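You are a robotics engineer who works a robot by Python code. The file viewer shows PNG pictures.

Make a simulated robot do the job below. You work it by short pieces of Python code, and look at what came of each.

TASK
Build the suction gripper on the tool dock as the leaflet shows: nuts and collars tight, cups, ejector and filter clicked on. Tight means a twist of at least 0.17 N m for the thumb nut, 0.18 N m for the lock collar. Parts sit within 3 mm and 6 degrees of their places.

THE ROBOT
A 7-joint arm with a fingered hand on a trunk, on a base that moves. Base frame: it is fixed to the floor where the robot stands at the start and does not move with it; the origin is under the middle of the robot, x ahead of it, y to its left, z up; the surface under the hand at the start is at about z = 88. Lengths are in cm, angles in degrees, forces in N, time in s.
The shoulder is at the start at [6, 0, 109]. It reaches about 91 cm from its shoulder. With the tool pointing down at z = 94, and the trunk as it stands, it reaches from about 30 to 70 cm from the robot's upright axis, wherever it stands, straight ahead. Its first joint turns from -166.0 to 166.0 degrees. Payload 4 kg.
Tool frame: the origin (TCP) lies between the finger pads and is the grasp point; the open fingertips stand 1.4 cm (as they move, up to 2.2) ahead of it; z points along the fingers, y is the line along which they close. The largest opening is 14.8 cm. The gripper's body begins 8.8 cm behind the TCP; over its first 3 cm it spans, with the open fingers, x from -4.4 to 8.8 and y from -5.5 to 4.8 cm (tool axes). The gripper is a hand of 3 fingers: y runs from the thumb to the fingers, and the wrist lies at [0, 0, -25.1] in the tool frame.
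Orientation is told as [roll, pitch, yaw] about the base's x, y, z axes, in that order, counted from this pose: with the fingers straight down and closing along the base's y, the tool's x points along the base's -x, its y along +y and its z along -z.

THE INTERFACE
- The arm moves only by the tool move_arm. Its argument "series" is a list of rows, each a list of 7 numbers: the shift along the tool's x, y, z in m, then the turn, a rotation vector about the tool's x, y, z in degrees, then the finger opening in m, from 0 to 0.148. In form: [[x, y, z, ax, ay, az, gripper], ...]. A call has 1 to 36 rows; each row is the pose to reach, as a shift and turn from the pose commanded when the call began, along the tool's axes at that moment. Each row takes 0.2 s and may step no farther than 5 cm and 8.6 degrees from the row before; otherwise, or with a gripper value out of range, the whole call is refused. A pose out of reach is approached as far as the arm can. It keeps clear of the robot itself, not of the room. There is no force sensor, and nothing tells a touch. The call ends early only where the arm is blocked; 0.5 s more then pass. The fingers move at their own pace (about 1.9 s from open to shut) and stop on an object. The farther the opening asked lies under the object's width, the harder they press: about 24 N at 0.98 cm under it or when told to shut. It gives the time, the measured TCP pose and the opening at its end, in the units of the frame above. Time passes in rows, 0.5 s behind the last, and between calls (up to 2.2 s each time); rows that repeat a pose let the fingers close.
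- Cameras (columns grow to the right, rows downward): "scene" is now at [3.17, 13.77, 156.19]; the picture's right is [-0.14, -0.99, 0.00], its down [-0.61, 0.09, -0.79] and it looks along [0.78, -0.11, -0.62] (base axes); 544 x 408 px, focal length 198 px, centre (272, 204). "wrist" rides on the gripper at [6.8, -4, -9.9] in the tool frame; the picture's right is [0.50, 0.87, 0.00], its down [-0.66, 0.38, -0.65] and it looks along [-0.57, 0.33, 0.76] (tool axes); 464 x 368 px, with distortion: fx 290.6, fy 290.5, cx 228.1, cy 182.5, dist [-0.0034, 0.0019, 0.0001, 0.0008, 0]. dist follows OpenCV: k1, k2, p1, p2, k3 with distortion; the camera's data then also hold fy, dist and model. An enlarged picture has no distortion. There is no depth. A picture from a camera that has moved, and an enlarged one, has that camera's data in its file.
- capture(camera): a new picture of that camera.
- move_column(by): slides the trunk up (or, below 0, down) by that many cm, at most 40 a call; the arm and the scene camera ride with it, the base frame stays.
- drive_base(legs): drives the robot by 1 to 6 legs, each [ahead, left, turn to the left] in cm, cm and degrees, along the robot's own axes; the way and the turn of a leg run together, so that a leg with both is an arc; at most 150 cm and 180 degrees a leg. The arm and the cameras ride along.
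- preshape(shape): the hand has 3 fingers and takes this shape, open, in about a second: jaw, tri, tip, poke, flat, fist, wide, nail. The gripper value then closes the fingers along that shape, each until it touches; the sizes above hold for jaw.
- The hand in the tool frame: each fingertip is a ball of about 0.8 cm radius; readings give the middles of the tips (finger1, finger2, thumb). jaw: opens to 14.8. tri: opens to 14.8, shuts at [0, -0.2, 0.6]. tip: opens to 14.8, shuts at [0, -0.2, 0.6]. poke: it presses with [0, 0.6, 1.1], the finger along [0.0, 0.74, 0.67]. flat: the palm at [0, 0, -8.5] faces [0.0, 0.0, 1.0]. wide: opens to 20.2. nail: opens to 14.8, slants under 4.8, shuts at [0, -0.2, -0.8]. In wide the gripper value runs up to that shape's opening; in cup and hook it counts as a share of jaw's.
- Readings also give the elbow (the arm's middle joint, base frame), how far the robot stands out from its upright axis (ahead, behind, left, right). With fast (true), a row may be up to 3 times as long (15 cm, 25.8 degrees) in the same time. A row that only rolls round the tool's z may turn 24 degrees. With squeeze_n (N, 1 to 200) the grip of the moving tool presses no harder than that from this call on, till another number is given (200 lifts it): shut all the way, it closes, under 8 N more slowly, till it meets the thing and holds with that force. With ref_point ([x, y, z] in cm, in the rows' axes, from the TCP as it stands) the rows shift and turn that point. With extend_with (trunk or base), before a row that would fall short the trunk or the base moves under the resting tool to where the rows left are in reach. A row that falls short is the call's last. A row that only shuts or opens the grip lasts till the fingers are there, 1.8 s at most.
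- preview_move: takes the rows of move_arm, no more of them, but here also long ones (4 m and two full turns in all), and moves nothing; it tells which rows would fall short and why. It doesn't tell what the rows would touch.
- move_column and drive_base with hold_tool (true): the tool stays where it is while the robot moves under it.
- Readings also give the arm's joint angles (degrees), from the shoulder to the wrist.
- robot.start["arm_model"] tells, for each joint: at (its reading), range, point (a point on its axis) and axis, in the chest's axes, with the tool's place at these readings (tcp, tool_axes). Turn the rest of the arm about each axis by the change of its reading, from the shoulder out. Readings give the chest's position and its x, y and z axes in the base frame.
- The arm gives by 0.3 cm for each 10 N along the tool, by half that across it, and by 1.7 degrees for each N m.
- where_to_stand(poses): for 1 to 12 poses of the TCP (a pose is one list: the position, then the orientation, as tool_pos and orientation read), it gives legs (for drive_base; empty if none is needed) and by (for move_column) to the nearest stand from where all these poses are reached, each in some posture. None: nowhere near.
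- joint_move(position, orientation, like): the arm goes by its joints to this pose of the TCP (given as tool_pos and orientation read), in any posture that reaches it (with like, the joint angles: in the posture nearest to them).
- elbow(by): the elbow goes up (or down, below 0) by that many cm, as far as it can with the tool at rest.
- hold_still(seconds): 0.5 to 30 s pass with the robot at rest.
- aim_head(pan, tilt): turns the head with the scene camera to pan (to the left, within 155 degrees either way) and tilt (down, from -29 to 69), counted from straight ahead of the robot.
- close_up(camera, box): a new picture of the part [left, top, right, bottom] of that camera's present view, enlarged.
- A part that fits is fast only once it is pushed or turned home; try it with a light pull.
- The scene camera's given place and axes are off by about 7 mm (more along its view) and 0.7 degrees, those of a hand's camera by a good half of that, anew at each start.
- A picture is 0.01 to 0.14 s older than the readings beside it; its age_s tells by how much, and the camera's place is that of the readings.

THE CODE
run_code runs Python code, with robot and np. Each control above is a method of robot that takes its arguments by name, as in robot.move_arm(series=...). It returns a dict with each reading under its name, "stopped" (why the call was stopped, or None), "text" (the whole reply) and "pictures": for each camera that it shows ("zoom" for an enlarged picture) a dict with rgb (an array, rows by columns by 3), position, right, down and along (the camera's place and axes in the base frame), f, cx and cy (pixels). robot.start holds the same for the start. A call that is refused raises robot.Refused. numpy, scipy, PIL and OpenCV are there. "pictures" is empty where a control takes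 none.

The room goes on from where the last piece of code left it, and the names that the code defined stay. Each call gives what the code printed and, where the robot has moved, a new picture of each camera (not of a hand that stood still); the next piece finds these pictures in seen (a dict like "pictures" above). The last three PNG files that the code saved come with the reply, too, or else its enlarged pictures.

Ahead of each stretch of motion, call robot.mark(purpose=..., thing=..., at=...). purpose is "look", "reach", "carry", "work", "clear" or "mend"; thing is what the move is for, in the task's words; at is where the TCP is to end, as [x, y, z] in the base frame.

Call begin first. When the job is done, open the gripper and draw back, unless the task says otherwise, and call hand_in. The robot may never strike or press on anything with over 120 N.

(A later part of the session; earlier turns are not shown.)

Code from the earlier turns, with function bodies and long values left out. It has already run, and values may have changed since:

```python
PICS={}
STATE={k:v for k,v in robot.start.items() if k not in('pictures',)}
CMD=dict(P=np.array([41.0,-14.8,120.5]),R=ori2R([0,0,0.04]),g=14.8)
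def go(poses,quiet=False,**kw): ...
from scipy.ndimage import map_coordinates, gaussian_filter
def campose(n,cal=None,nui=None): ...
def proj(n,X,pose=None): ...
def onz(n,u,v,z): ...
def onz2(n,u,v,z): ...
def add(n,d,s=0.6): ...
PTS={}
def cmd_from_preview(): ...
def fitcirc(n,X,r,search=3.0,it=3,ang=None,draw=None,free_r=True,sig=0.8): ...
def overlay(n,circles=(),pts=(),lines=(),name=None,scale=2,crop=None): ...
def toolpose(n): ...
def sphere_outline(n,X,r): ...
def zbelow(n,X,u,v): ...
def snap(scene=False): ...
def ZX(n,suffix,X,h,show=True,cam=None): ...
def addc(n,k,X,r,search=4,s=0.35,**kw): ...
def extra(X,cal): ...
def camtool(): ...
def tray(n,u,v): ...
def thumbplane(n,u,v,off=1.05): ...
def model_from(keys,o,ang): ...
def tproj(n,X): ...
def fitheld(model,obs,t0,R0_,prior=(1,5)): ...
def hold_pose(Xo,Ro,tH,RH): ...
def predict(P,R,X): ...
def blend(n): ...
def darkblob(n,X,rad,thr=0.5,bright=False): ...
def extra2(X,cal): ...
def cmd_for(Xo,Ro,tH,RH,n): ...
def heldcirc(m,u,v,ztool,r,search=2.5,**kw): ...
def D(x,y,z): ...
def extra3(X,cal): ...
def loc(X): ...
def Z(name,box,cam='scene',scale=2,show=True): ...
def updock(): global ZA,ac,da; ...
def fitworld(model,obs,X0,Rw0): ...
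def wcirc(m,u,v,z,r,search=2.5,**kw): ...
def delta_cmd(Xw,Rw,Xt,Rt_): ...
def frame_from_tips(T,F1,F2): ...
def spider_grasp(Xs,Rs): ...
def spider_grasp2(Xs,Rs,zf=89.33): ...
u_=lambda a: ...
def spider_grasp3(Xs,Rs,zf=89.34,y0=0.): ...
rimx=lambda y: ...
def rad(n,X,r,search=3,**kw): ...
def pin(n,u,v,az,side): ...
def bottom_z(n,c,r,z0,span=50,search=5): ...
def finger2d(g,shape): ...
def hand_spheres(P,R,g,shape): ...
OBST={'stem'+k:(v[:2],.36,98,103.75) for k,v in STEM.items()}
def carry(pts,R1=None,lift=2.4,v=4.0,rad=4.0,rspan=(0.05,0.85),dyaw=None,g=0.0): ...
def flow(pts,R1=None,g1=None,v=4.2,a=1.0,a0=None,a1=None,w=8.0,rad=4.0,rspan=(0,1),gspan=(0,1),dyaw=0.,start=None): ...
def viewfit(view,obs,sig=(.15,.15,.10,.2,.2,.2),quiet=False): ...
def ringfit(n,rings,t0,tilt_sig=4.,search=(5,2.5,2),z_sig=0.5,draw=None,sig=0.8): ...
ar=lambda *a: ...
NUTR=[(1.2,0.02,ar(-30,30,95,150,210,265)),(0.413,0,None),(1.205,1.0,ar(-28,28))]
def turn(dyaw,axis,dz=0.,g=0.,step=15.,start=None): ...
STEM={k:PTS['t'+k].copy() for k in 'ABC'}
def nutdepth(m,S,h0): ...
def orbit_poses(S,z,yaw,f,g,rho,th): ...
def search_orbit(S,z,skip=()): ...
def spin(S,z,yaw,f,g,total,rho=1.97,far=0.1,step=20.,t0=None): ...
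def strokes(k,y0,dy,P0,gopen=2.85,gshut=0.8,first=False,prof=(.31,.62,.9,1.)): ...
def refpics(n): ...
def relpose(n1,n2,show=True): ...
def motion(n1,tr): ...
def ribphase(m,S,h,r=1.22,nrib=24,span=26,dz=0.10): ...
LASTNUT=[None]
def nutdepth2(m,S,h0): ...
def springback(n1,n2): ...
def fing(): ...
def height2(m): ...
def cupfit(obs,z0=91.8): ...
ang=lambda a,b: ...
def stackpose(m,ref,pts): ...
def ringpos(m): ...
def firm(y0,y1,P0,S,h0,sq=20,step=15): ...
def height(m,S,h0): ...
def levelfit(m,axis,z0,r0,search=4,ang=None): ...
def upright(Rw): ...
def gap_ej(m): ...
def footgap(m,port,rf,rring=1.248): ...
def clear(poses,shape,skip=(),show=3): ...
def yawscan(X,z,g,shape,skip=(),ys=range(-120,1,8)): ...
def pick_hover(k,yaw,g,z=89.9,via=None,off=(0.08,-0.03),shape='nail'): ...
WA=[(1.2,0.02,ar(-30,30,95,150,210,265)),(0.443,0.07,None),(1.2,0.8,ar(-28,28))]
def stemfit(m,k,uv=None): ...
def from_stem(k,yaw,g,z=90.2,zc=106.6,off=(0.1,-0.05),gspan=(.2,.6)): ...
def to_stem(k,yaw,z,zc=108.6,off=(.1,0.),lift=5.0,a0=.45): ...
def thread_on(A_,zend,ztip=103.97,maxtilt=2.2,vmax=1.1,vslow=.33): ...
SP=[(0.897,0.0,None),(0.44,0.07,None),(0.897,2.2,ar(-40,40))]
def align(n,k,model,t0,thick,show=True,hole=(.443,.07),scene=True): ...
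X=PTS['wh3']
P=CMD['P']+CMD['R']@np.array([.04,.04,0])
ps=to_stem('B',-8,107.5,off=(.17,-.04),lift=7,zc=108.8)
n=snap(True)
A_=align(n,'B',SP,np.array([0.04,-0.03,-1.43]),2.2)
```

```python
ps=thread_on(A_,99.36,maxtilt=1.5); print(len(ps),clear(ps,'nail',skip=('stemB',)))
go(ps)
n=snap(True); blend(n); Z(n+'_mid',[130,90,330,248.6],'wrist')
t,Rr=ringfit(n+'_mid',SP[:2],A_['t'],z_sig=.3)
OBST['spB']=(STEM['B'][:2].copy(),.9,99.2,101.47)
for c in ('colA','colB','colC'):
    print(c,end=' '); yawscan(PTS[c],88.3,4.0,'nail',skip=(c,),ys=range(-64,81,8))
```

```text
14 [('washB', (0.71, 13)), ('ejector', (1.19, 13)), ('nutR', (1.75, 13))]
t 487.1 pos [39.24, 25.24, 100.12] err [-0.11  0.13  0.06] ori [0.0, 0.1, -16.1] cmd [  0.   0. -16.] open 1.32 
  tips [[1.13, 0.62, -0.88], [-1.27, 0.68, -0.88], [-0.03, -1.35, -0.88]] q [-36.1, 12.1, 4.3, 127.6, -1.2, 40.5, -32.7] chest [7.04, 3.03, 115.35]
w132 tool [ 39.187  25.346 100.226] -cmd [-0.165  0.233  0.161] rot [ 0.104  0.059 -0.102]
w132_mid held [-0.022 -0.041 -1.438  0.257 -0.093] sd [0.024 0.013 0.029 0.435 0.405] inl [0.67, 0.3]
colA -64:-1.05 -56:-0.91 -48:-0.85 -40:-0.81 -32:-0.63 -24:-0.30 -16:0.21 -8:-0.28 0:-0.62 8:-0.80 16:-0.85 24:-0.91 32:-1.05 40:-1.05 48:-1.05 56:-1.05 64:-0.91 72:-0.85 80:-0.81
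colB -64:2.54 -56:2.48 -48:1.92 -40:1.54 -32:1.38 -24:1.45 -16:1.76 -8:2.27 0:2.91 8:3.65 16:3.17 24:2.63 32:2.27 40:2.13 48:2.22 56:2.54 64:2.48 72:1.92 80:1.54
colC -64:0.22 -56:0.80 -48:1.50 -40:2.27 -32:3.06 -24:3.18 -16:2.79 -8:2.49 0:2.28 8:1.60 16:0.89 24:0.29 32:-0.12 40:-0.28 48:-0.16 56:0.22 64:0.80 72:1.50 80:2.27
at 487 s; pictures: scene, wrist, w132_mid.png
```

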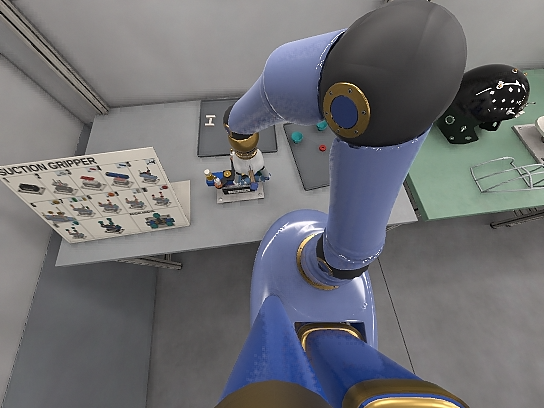

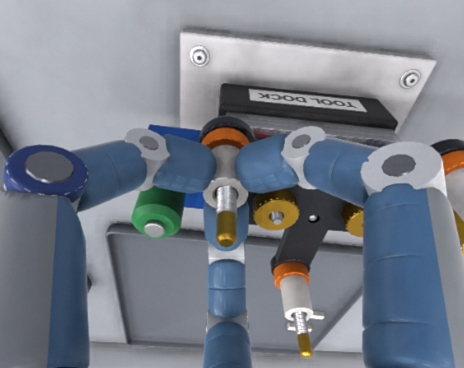

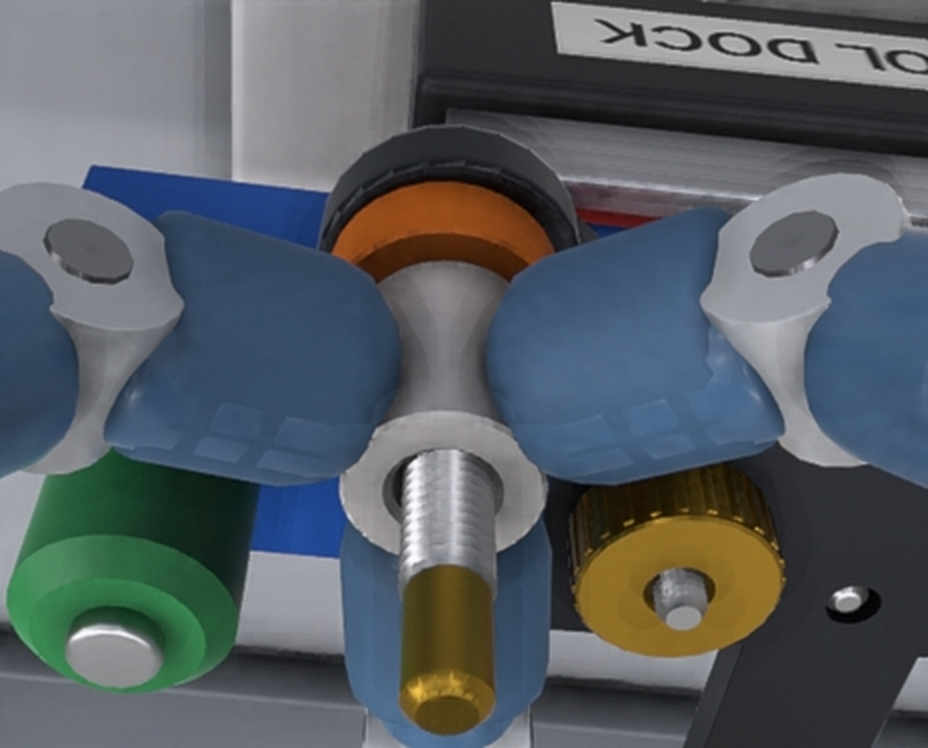

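```python
robot.mark(purpose='clear',thing='spacer',at=[39.3,25.1,106.6])
go([(CMD['P'].copy(),CMD['R'],3.0)],quiet=True)
X=PTS['colA']; robot.mark(purpose='reach',thing='lock collar',at=[X[0],X[1],88.3])
ps=from_stem('colA',-16,3.7,z=89.6,off=(.11,-.07)); print(len(ps),clear(ps,'nail',skip=('colA',),show=5))
go(ps)
n=snap(True); blend(n); Z(n+'_mid',[130,60,330,218.6],'wrist',show=False); ZX('s'+n[1:],'dock',D(0,0,99),26)
print(NUTR,WA)
CO=[(1.38,0.045,None),(0.44,0.07,None)]
t,Rr=ringfit(n+'_mid',CO,np.array([0,0,0.17]),search=(14,6,2.5,2),z_sig=.2,draw='d.png')
```

```text
20 [('spB', (0.43, 0)), ('stemB', (0.95, 0)), ('rimN', (1.13, 19)), ('ejector', (1.28, 0)), ('washB', (1.4, 0))]
t 492.8 pos [48.74, -12.67, 89.62] err [-0.07  0.13  0.02] ori [0.0, 0.2, -16.1] cmd [  0.   0. -16.] open 3.56 
  tips [[2.3, 1.33, -0.75], [-2.28, 1.28, -0.77], [0.06, -2.63, -0.76]] q [11.4, 33.3, -14.8, 120.5, 17.2, 28.3, -113.0] chest [7.2, 3.15, 115.38]
w133 tool [ 48.773 -12.822  89.721] -cmd [-0.037 -0.022  0.121] rot [ 0.18   0.186 -0.039]
[(1.2, 0.02, array([-30., -26., -22., -18., -14., -10.,  -6.,  -2.,   2.,   6.,  10.,  14.,  18.,  22.,  26.,  30.,  95.,  99., 103., 107., 111., 115., 119., 123., 127.,
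       131., 135., 139., 143., 147., 210., 214., 218., 222., 226., 230., 234., 238., 242., 246., 250., 254., 258., 262.])), (0.413, 0, None), (1.205, 1.0, array([-28., -24., -20., -16., -12.,  -8.,  -4.,   0.,   4.,   8.,  12.,  16.,  20.,  24.,  28.]))] [(1.2, 0.02, array([-30., -26., -22., -18., -14., -10.,  -6.,  -2.,   2.,   6.,  10.,  14.,  18.,  22.,  26.,  30.,  95.,  99., 103., 107., 111., 115., 119., 123., 127.,
       131., 135., 139., 143., 147., 210., 214., 218., 222., 226., 230., 234., 238., 242., 246., 250., 254., 258., 262.])), (0.443, 0.07, None), (1.2, 0.8, array([-28., -24., -20., -16., -12.,  -8.,  -4.,   0.,   4.,   8.,  12.,  16.,  20.,  24.,  28.]))]
w133_mid held [ 0.005  0.019  0.193 -0.715 -0.571] sd [0.021 0.012 0.031 0.564 0.402] inl [0.67, 0.77]
at 493 s; pictures: scene, wrist, s133_dock.png, d.png
```

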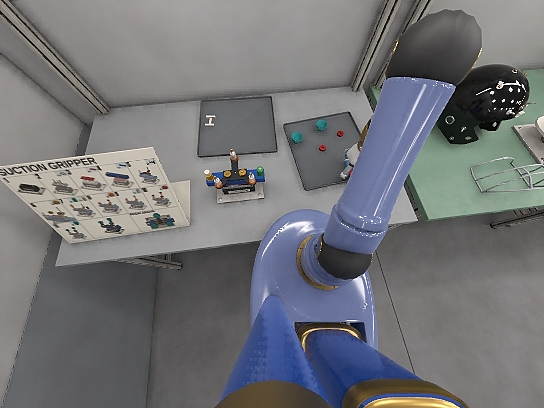

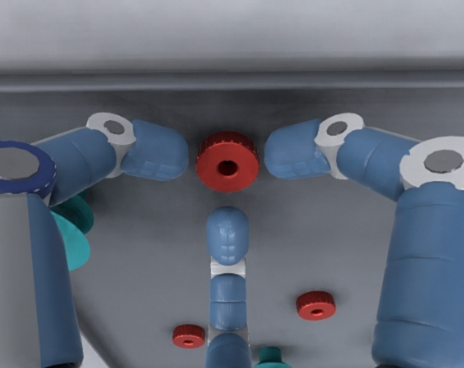

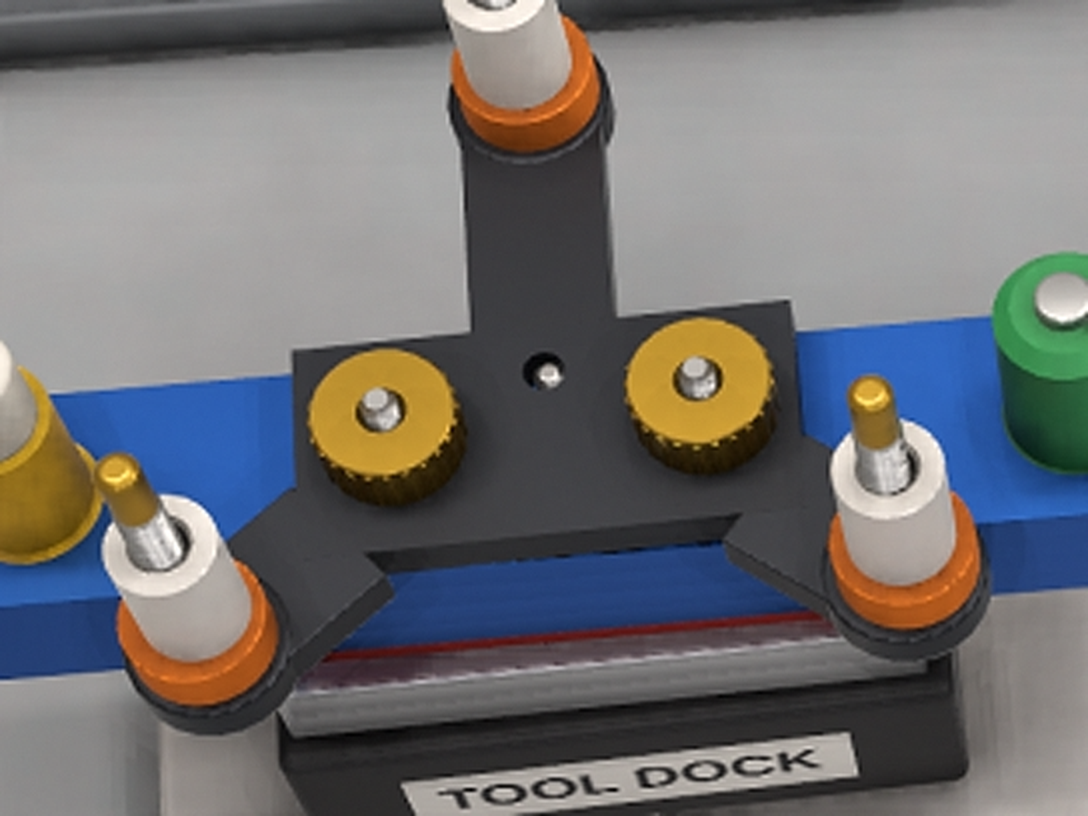

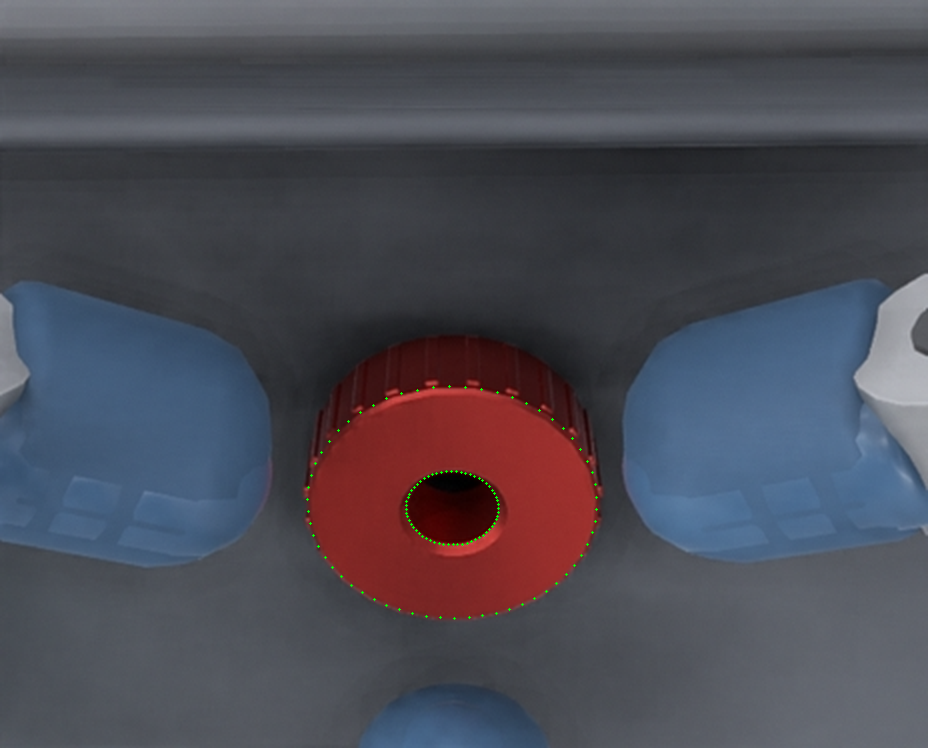

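```python
m=n+'_mid'; P,R=toolpose(n); top=P+R@t; print(top, P-CMD['P'])
C=campose(m)[0]; a0=np.degrees(np.arctan2(C[1]-top[1],C[0]-top[0]))
for z,r,an in [(top[2]-.045,1.39,np.arange(95,266,3.)),(top[2]-.07,.44,np.arange(0,360,5.)),(top[2],.5,np.arange(0,360,5.)),(top[2]-.88,1.39,np.arange(-55,56,3.))]:
    rad(m,np.r_[top[:2],z],r,5,ang=a0+an)
p=PICS[m]; im=np.asarray(p['rgb'],float)[...,0]
th=a0+np.arange(-70,70,.25); v=0
for d in (0.03,.05,.07):
    uv=proj(m,np.stack([top[0]+1.42*np.cos(np.radians(th)),top[1]+1.42*np.sin(np.radians(th)),0*th+top[2]-d],1)); v=v+map_coordinates(im,[uv[:,1]-.5,uv[:,0]-.5],order=1)
v=(v-gaussian_filter(v,40))*np.hanning(len(v))
print([(k,round(abs((v*np.exp(1j*np.radians(th*k))).sum())/len(v),1)) for k in range(16,34,2)])
```

```text
[ 48.783 -12.754  89.442] [-0.027  0.027  0.035]
w133_mid [ 48.78 -12.75  89.4 ] -> [ 48.82 -12.74  89.4 ] r 1.374 rms 0.38 used 0.98
w133_mid [ 48.78 -12.75  89.37] -> [ 48.77 -12.75  89.37] r 0.439 rms 0.29 used 0.78
w133_mid [ 48.78 -12.75  89.44] -> [ 48.72 -12.76  89.44] r 0.436 rms 0.34 used 0.81
w133_mid [ 48.78 -12.75  88.56] -> [ 48.76 -12.75  88.56] r 1.398 rms 0.27 used 0.97
[(16, np.float64(0.9)), (18, np.float64(2.4)), (20, np.float64(4.0)), (22, np.float64(13.7)), (24, np.float64(25.5)), (26, np.float64(23.0)), (28, np.float64(9.6)), (30, np.float64(1.6)), (32, np.float64(1.8))]
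at 493 s; pictures: none, as the robot has not moved
```

```python
an_top=np.r_[np.arange(-30,31,4.),np.arange(95,150,4.),np.arange(210,265,4.)]
CO=[(1.378,0.045,an_top),(0.44,0.07,None),(1.40,0.88,np.arange(-28,29,4.))]
P=CMD['P']+CMD['R']@np.array([0,.03,0])
go([(np.r_[P[:2],z],CMD['R'],3.6) for z in (89.15,88.7,88.42,88.28)]+[(np.r_[P[:2],88.28],CMD['R'],3.6),(np.r_[P[:2],88.28],CMD['R'],0.)],squeeze_n=6)
OBST.pop('colA')
robot.mark(purpose='carry',thing='lock collar',at=[48.5,32.0,101.7])
ps=to_stem('A',70,106.6,off=(.12,0.0),lift=6,zc=107.9); print(len(ps),clear(ps[3:],'nail'))
go(ps)
n=snap(True); blend(n); Z(n+'_mid',[130,70,330,228.6],'wrist',show=False); ZX('s'+n[1:],'dock',STEM['A'],20)
A_=align(n,'A',CO,np.array([0.0,-0.03,-1.13]),.9)
```

```text
t 494.6 pos [48.74, -12.84, 88.32] err [-0.08 -0.07  0.04] ori [0.0, 0.1, -16.1] cmd [  0.   0. -16.] open 2.56 
  tips [[1.73, 0.96, -0.8], [-1.82, 1.0, -0.73], [-0.01, -2.0, -0.77]] q [12.3, 35.1, -13.7, 120.5, 17.8, 26.5, -113.5] chest [7.17, 3.16, 115.39]
22 [('stemA', (2.6, 18)), ('rimN', (3.33, 0)), ('cup3', (3.49, 0))]
t 499.3 pos [48.39, 32.03, 106.62] err [-0.15 -0.01  0.02] ori [0.0, 0.2, 70.1] cmd [ 0.  0. 70.] open 2.45 
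  tips [[1.71, 0.91, -0.93], [-1.73, 0.88, -0.95], [-0.08, -2.07, -0.92]] q [-32.7, 22.4, 8.5, 98.5, -3.8, 59.6, -117.6] chest [7.18, 3.16, 115.36]
w134 tool [ 48.36   32.077 106.899] -cmd [-0.175  0.04   0.299] rot [-0.174  0.113  0.059]
w134_mid held [ 0.067 -0.168 -1.256 -0.368  0.408] sd [0.011 0.007 0.015 0.29  0.244] inl [0.86, 0.72, 1.0]
w134_mid tip [ 48.477  32.06  103.85 ] 1.0 pad [48.525 32.156 98.47 ] r 1.33 0.51
s134_dock tip [ 48.431  32.058 103.85 ] 0.51 pad [48.581 32.114 98.47 ] r 1.36 0.38
scene: stem-part [-0.064  0.083] r 0.44 used 0.47 wrist [-0.115  0.133]
foot [ 48.583  31.922 107.036] axis [-0.01  -0.007 -1.   ] d [-0.106  0.139] tool-cmd [-0.08  0.01  0.08]
at 499 s; pictures: scene, wrist, s134_dock.png, d.png
```

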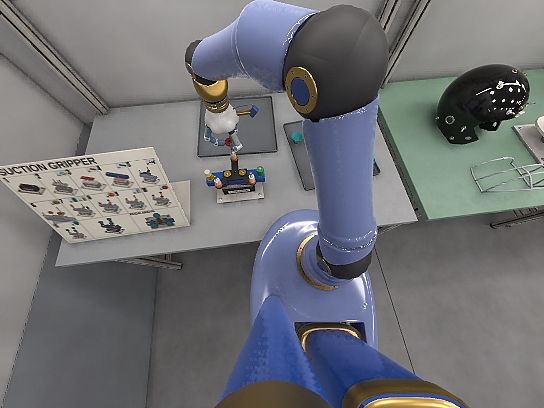

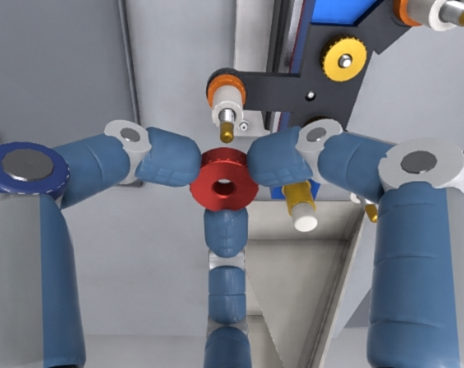

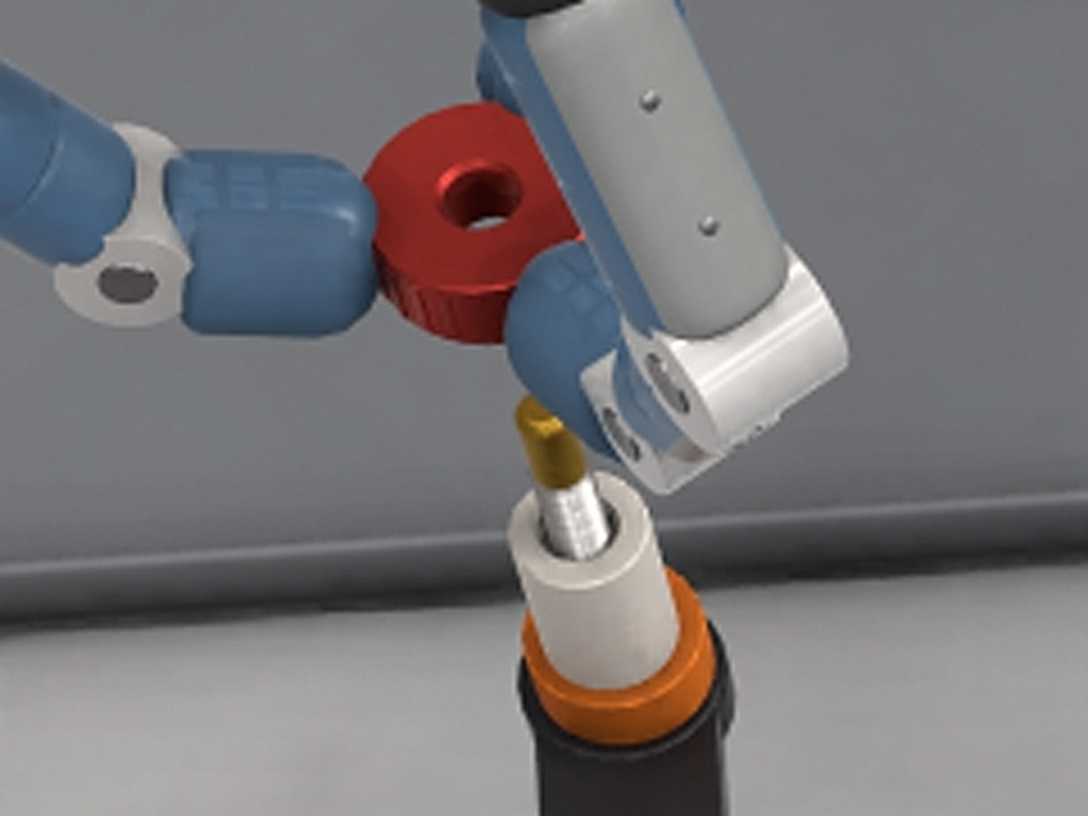

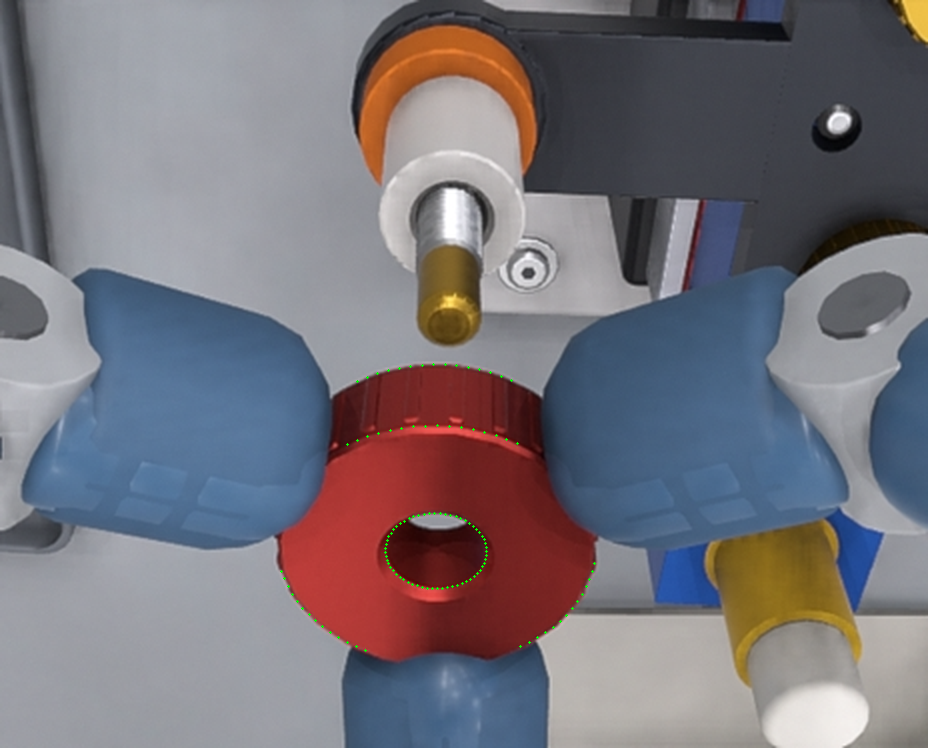

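```python
A_['tgt']=A_['foot'][:2]+[-.095,.125]
ps=thread_on(A_,101.92); print(len(ps),clear(ps,'nail',skip=('stemA',)))
go(ps)
n=snap(True); blend(n); Z(n+'_mid',[130,90,330,248.6],'wrist',show=False); ZX('s'+n[1:],'dock',STEM['A']-[0,0,2],20)
t,Rr=ringfit(n+'_mid',CO,A_['t'],z_sig=.5,search=(10,5,2.5,2),draw='d.png')
P,R=toolpose(n); print('top',P+R@t)
```

```text
11 [('spA', (-0.04, 10)), ('washA', (2.13, 10)), ('nutR', (3.85, 10))]
t 501.9 pos [48.3, 32.12, 101.66] err [-0.14 -0.04  0.18] ori [0.0, 0.1, 70.0] cmd [ 0.  0. 70.] open 2.37 
  tips [[1.48, 0.93, -0.92], [-1.49, 0.85, -1.02], [0.06, -1.86, -0.9]] q [-32.8, 26.4, 8.6, 102.2, -4.9, 51.8, -116.5] chest [7.16, 3.13, 115.37]
w135 tool [ 48.339  32.255 101.712] -cmd [-0.101  0.093  0.228] rot [-0.069  0.059  0.061]
w135_mid held [ 0.15  -0.176 -1.463  0.465  0.629] sd [0.011 0.006 0.015 0.275 0.228] inl [0.91, 0.42, 1.0]
top [ 48.495  31.975 103.048]
at 502 s; pictures: scene, wrist, s135_dock.png, d.png
```

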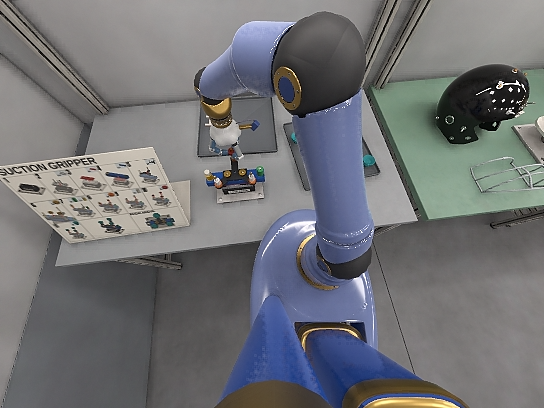

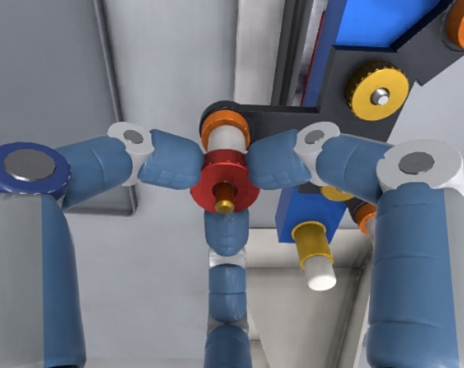

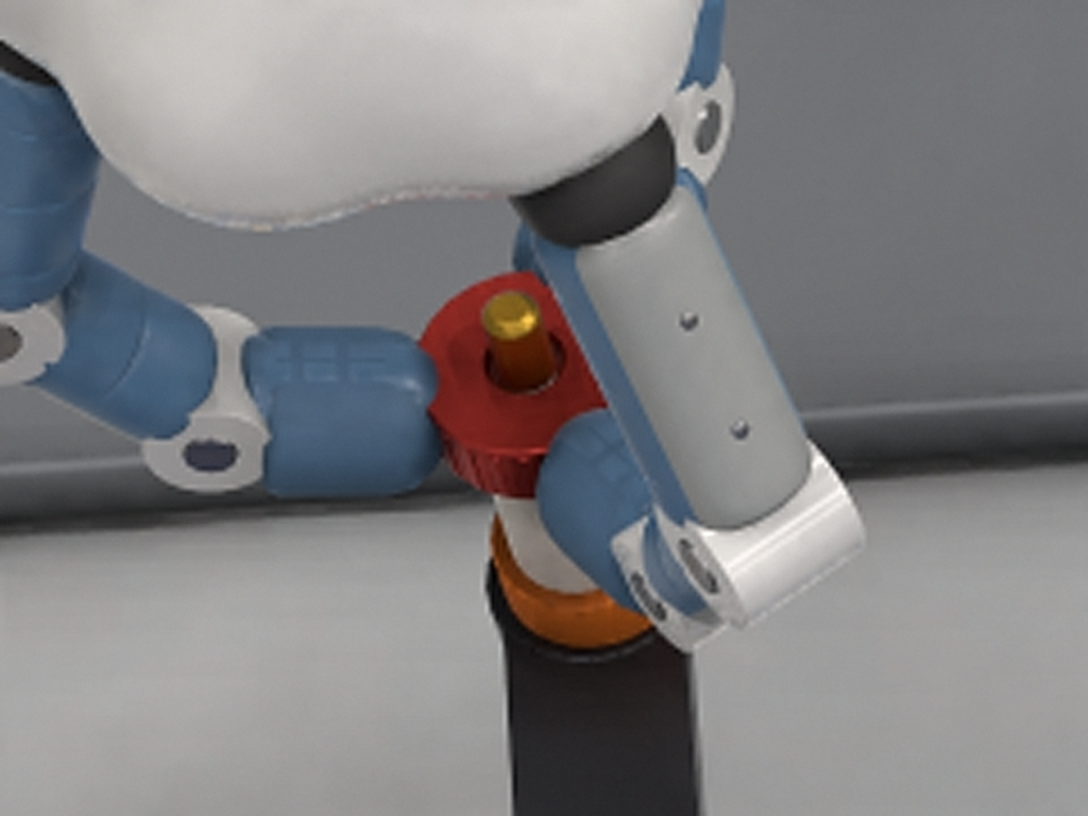

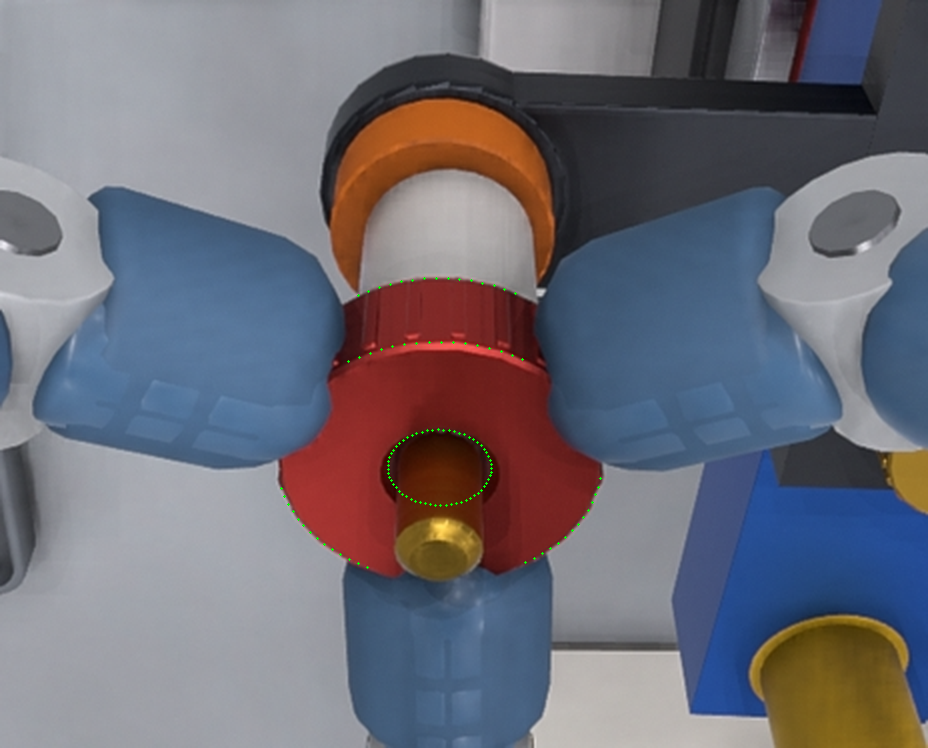

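```python
def colh(m,k,h0,quiet=False):
    """stem tip above the collar's top face, and the knurl's phase"""
    S=STEM[k]; p=PICS[m]; im=np.asarray(p['rgb'],float); C=campose(m)[0]; a0=np.degrees(np.arctan2(C[1]-S[1],C[0]-S[0]))
    u0,v0=proj(m,S); yy,xx=np.mgrid[:im.shape[0],:im.shape[1]]; sc=p['f']/np.linalg.norm(C-S)
    mk=(np.hypot(xx-u0,yy-v0)<.7*sc)&(im[...,1]>.68*im[...,0])&(im[...,2]<.62*im[...,1])&(im[...,0]>60)
    X=onz2(m,xx[mk].mean()+.5,yy[mk].mean()+.5,S[2]-.08); X[2]=103.85
    t,rr,rms,sh=fitcirc(m,X,.345,9,ang=a0+np.arange(95,266,5.),free_r=False)
    e=(C-t)[:2]; L=np.linalg.norm(e); e/=L; out=[]
    for r,z,an in [(1.378,.045,an_top),(1.378,.045,np.arange(-26,27,2.)),(1.40,.88,np.arange(-26,27,2.))]:
        h=h0
        for it in range(3):
            cc,rr,rms,s2=fitcirc(m,np.r_[t[:2],S[2]-h-z],r,8 if it==0 else 3,ang=a0+an,free_r=len(an)>30); h=h+((cc-t)[:2]@e)/(L/(C[2]-S[2]+h+z))
        out.append(h)
    h=float(np.median(out)); LASTNUT[0]=np.r_[t[:2],S[2]-h]; P,R=toolpose(m); ph=ribphase(m,S,0,r=1.42,span=24,dz=.06); tt=(np.r_[t[:2],S[2]-h-.45]-P)@R
    if not quiet: print(m,'tip',t[:2].round(3),round(sh,2),'above collar',np.round(out,3),'knurl',ph,'collar mid in tool',tt.round(2))
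    return h,tt
h,tt=colh(n+'_mid','A',.9)
ax=CMD['P']+CMD['R']@np.array([.09,-.16,0])
robot.mark(purpose='work',thing='lock collar',at=[48.4,32.0,101.5])
ps=turn(-220,ax,dz=-.02,step=18.5); print(clear(ps,'nail',skip=('stemA','spA')))
go(ps); print(fing())
n=snap(True); blend(n); Z(n+'_mid',[130,90,330,248.6],'wrist')
h,tt=colh(n+'_mid','A',h+.05)
```

```text
w135_mid tip [50.36 29.65] 0 above collar [1.541 0.9   0.9  ] knurl (14.37, 0.5) collar mid in tool [ 1.7  -2.72 -1.04]
[('washA', (2.11, 11)), ('nutL', (3.82, 2)), ('nutR', (3.86, 0))]
t 504.7 pos [48.53, 31.98, 101.62] err [-0.03  0.14  0.16] ori [-0.2, 0.0, -149.8] cmd [   0.    0. -150.] open 2.27 
  tips [[1.49, 0.82, -0.93], [-1.49, 0.77, -0.86], [-0.02, -2.12, -0.83]] q [-69.7, 31.7, -40.3, 102.3, 24.7, 55.1, 78.9] chest [7.17, 3.16, 115.36]
('r', array([1.7 , 1.68, 2.12]), 'az', array([-1.2,  2.7, -0.5]))
w136 tool [ 48.597  31.92  101.684] -cmd [0.035 0.081 0.219] rot [0.029 0.108 0.204]
w136_mid tip [48.654 35.111] 0 above collar [1.034 0.997 0.95 ] knurl (11.36, 5.8) collar mid in tool [ 1.69 -2.74 -0.97]
at 505 s; pictures: scene, wrist, w136_mid.png
```

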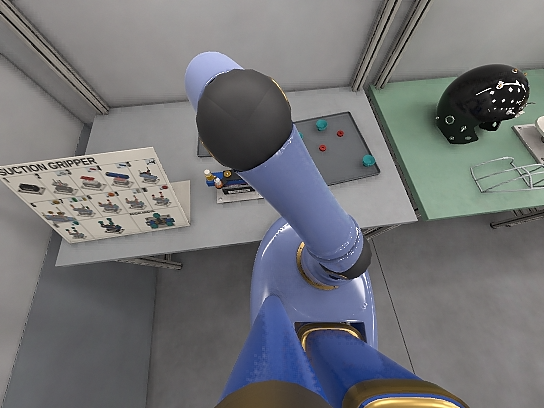

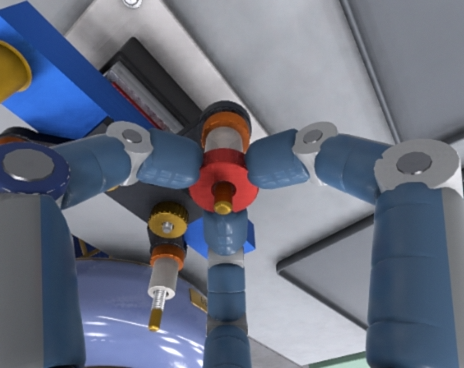

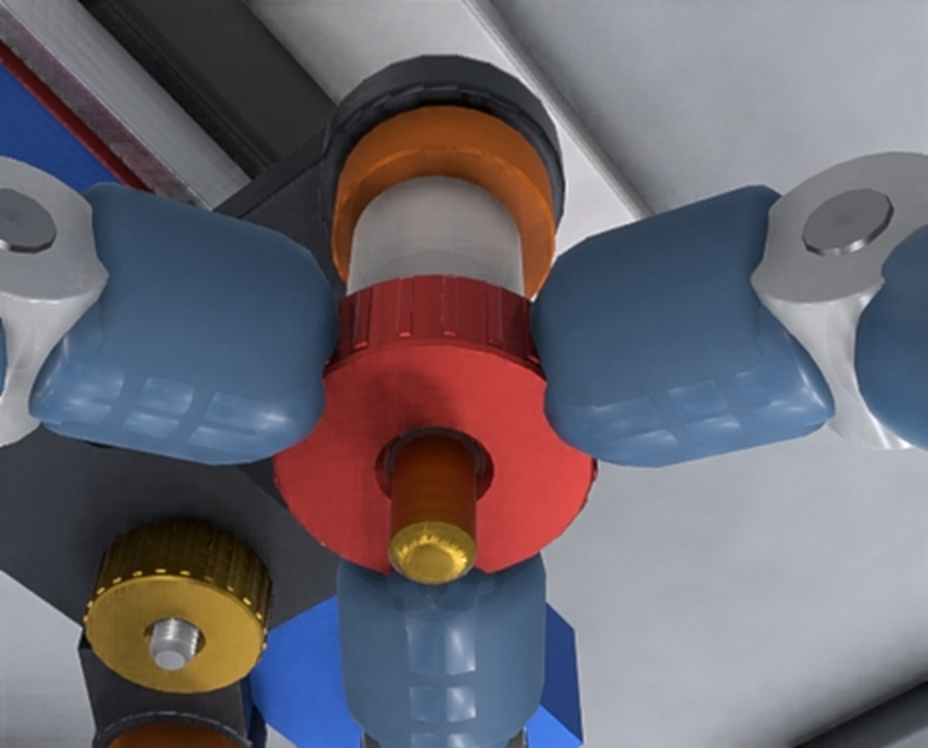

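```python
def colh(m,k,h0,quiet=False):
    """stem tip above the collar's top face, and the knurl's phase"""
    S=STEM[k]; p=PICS[m]; im=np.asarray(p['rgb'],float); C=campose(m)[0]; a0=np.degrees(np.arctan2(C[1]-S[1],C[0]-S[0]))
    u0,v0=proj(m,S); yy,xx=np.mgrid[:im.shape[0],:im.shape[1]]; sc=p['f']/np.linalg.norm(C-S)
    mk=(np.hypot(xx-u0,yy-v0)<.7*sc)&(im[...,1]>.68*im[...,0])&(im[...,2]<.62*im[...,1])&(im[...,0]>60)
    X=np.array(onz(m,xx[mk].mean()+.5,yy[mk].mean()+.5,S[2]-.08)).ravel(); X[2]=103.85
    t,rr,rms,sh=fitcirc(m,X,.345,9,ang=a0+np.arange(95,266,5.),free_r=False)
    e=(C-t)[:2]; L=np.linalg.norm(e); e/=L; out=[]
    for r,z,an in [(1.378,.045,an_top),(1.378,.045,np.arange(-26,27,2.)),(1.40,.88,np.arange(-26,27,2.))]:
        h=h0
        for it in range(3):
            cc,rr,rms,s2=fitcirc(m,np.r_[t[:2],S[2]-h-z],r,8 if it==0 else 3,ang=a0+an,free_r=len(an)>30); h=h+((cc-t)[:2]@e)/(L/(C[2]-S[2]+h+z))
        out.append(h)
    h=float(np.median(out)); LASTNUT[0]=np.r_[t[:2],S[2]-h]; P,R=toolpose(m); ph=ribphase(m,S,0,r=1.42,span=24,dz=.06); tt=(np.r_[t[:2],S[2]-h-.45]-P)@R
    if not quiet: print(m,'tip',t[:2].round(3),round(sh,2),'above collar',np.round(out,3),'knurl',ph,'collar mid in tool',tt.round(2))
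    return h,tt
colh('w135_mid','A',.95); colh('w136_mid','A',1.0)
for m in ('w135_mid','w136_mid'): ringfit(m,CO,t,z_sig=.5,search=(8,5,2.5,2))
```

```text
w135_mid tip [48.49  32.086] 0.74 above collar [0.989 0.952 1.093] knurl (2.68, 8.0) collar mid in tool [ 0.05 -0.13 -0.95]
w136_mid tip [48.496 32.05 ] 0.74 above collar [1.067 1.04  1.168] knurl (7.8, 1.4) collar mid in tool [ 0.02 -0.17 -0.9 ]
w135_mid held [ 0.151 -0.177 -1.465  0.468  0.659] sd [0.011 0.006 0.015 0.273 0.226] inl [0.91, 0.42, 1.0]
w136_mid held [ 0.14  -0.212 -1.434  0.593  0.404] sd [0.012 0.007 0.016 0.287 0.3  ] inl [0.86, 0.43, 1.0]
at 505 s; pictures: none, as the robot has not moved
```

```python
OBST['coA']=(STEM['A'][:2].copy(),1.42,101.47,102.95)
robot.mark(purpose='clear',thing='lock collar',at=[48.5,31.9,106.6])
go([(CMD['P'].copy(),CMD['R'],3.7)],quiet=True)
X=PTS['colC']; robot.mark(purpose='reach',thing='lock collar',at=[X[0],X[1],88.3])
ps=from_stem('colC',-24,3.7,z=88.6,off=(.11,-.05)); P=ps[-1][0]; ps+=[(np.r_[P[:2],z],ps[-1][1],3.7) for z in (88.38,88.28)]
print(len(ps),clear(ps,'nail',skip=('colC',),show=5))
go(ps)
n=snap(True); blend(n); Z(n+'_mid',[130,70,330,228.6],'wrist',show=False); ZX('s'+n[1:],'dock',STEM['A']-[0,0,2],20)
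t,Rr=ringfit(n+'_mid',CO,np.array([0,0,-1.1]),search=(14,6,2.5,2),z_sig=.2,draw='d.png')
```

```text
30 [('coA', (0.14, 0)), ('spA', (1.14, 0)), ('stemA', (1.18, 0)), ('washA', (2.82, 0)), ('rimR', (3.18, 29))]
t 512.0 pos [68.15, -11.73, 88.36] err [-0.06 -0.02  0.08] ori [0.1, -0.1, -24.1] cmd [  0.   0. -24.] open 3.53 
  tips [[2.29, 1.24, -0.83], [-2.35, 1.46, -0.75], [-0.02, -2.61, -0.79]] q [7.1, 56.3, -13.7, 74.4, 15.0, 50.9, -90.2] chest [7.19, 3.16, 115.42]
w137 tool [ 68.119 -11.647  88.577] -cmd [-0.094  0.063  0.297] rot [ 0.28  -0.239 -0.157]
w137_mid held [ 0.1    0.008 -1.129  0.859  0.76 ] sd [0.014 0.008 0.018 0.29  0.269] inl [0.75, 0.8, 1.0]
at 512 s; pictures: scene, wrist, s137_dock.png, d.png
```

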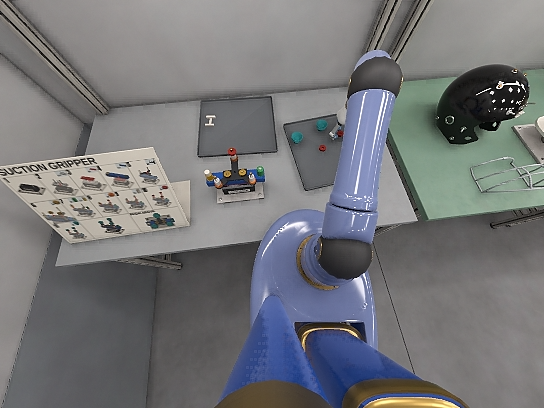

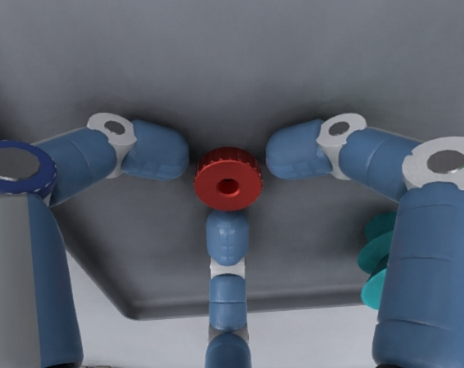

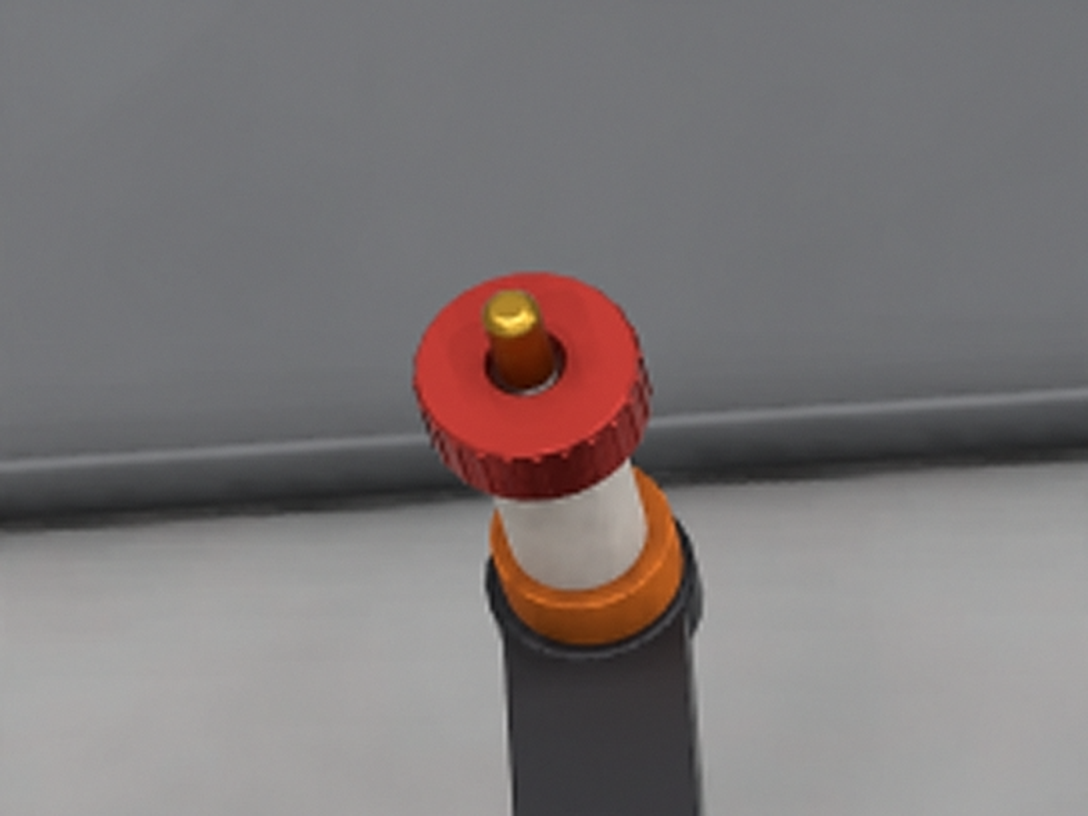

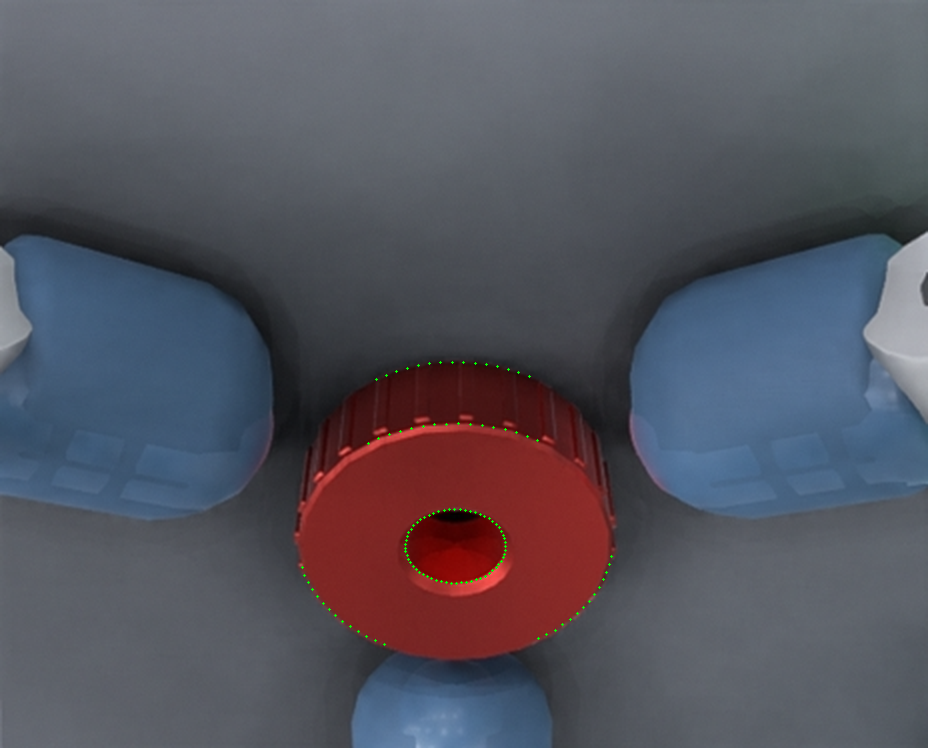

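```python
go([(CMD['P'].copy(),CMD['R'],0.)],squeeze_n=6,quiet=True); print(STATE['opening'])
OBST.pop('colC')
robot.mark(purpose='carry',thing='lock collar',at=[39.3,25.2,101.6])
ps=to_stem('B',60,106.6,off=(.04,0.06),lift=6,zc=107.9); print(len(ps),clear(ps[3:],'nail'))
go(ps)
n=snap(True); blend(n); Z(n+'_mid',[130,70,330,228.6],'wrist',show=False); ZX('s'+n[1:],'dock',STEM['B'],20)
A_=align(n,'B',CO,np.array([0.05,-0.1,-1.25]),.9)
```

```text
2.51
21 [('stemB', (2.6, 17)), ('cup2', (4.58, 0)), ('spB', (5.08, 17))]
t 517.4 pos [39.22, 25.27, 106.59] err [-0.1   0.01 -0.01] ori [0.1, 0.2, 59.9] cmd [ 0.  0. 60.] open 2.42 
  tips [[1.71, 0.7, -0.92], [-1.74, 0.94, -0.93], [0.0, -1.99, -0.9]] q [-26.3, 5.1, 14.6, 122.5, -1.6, 52.8, -108.0] chest [6.96, 3.08, 115.28]
w138 tool [ 39.306  25.286 106.68 ] -cmd [-0.01   0.022  0.08 ] rot [-0.075  0.042 -0.033]
w138_mid held [ 0.038 -0.094 -1.248  0.186  0.908] sd [0.013 0.008 0.018 0.315 0.271] inl [0.75, 0.75, 1.0]
w138_mid tip [ 39.353  25.17  103.85 ] 0.91 pad [39.366 25.217 98.47 ] r 1.32 0.5
s138_dock tip [ 39.211  25.93  103.85 ] 0.23 pad [39.288 25.786 98.47 ] r 1.42 0.22
scene: stem-part [-0.048  0.058] r 0.43 used 0.26 wrist [-0.001 -0.022]
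foot [ 39.348  25.177 106.966] axis [-0.006 -0.016 -1.   ] d [ 0.005 -0.007] tool-cmd [-0.03  0.01  0.02]
at 517 s; pictures: scene, wrist, s138_dock.png, d.png
```

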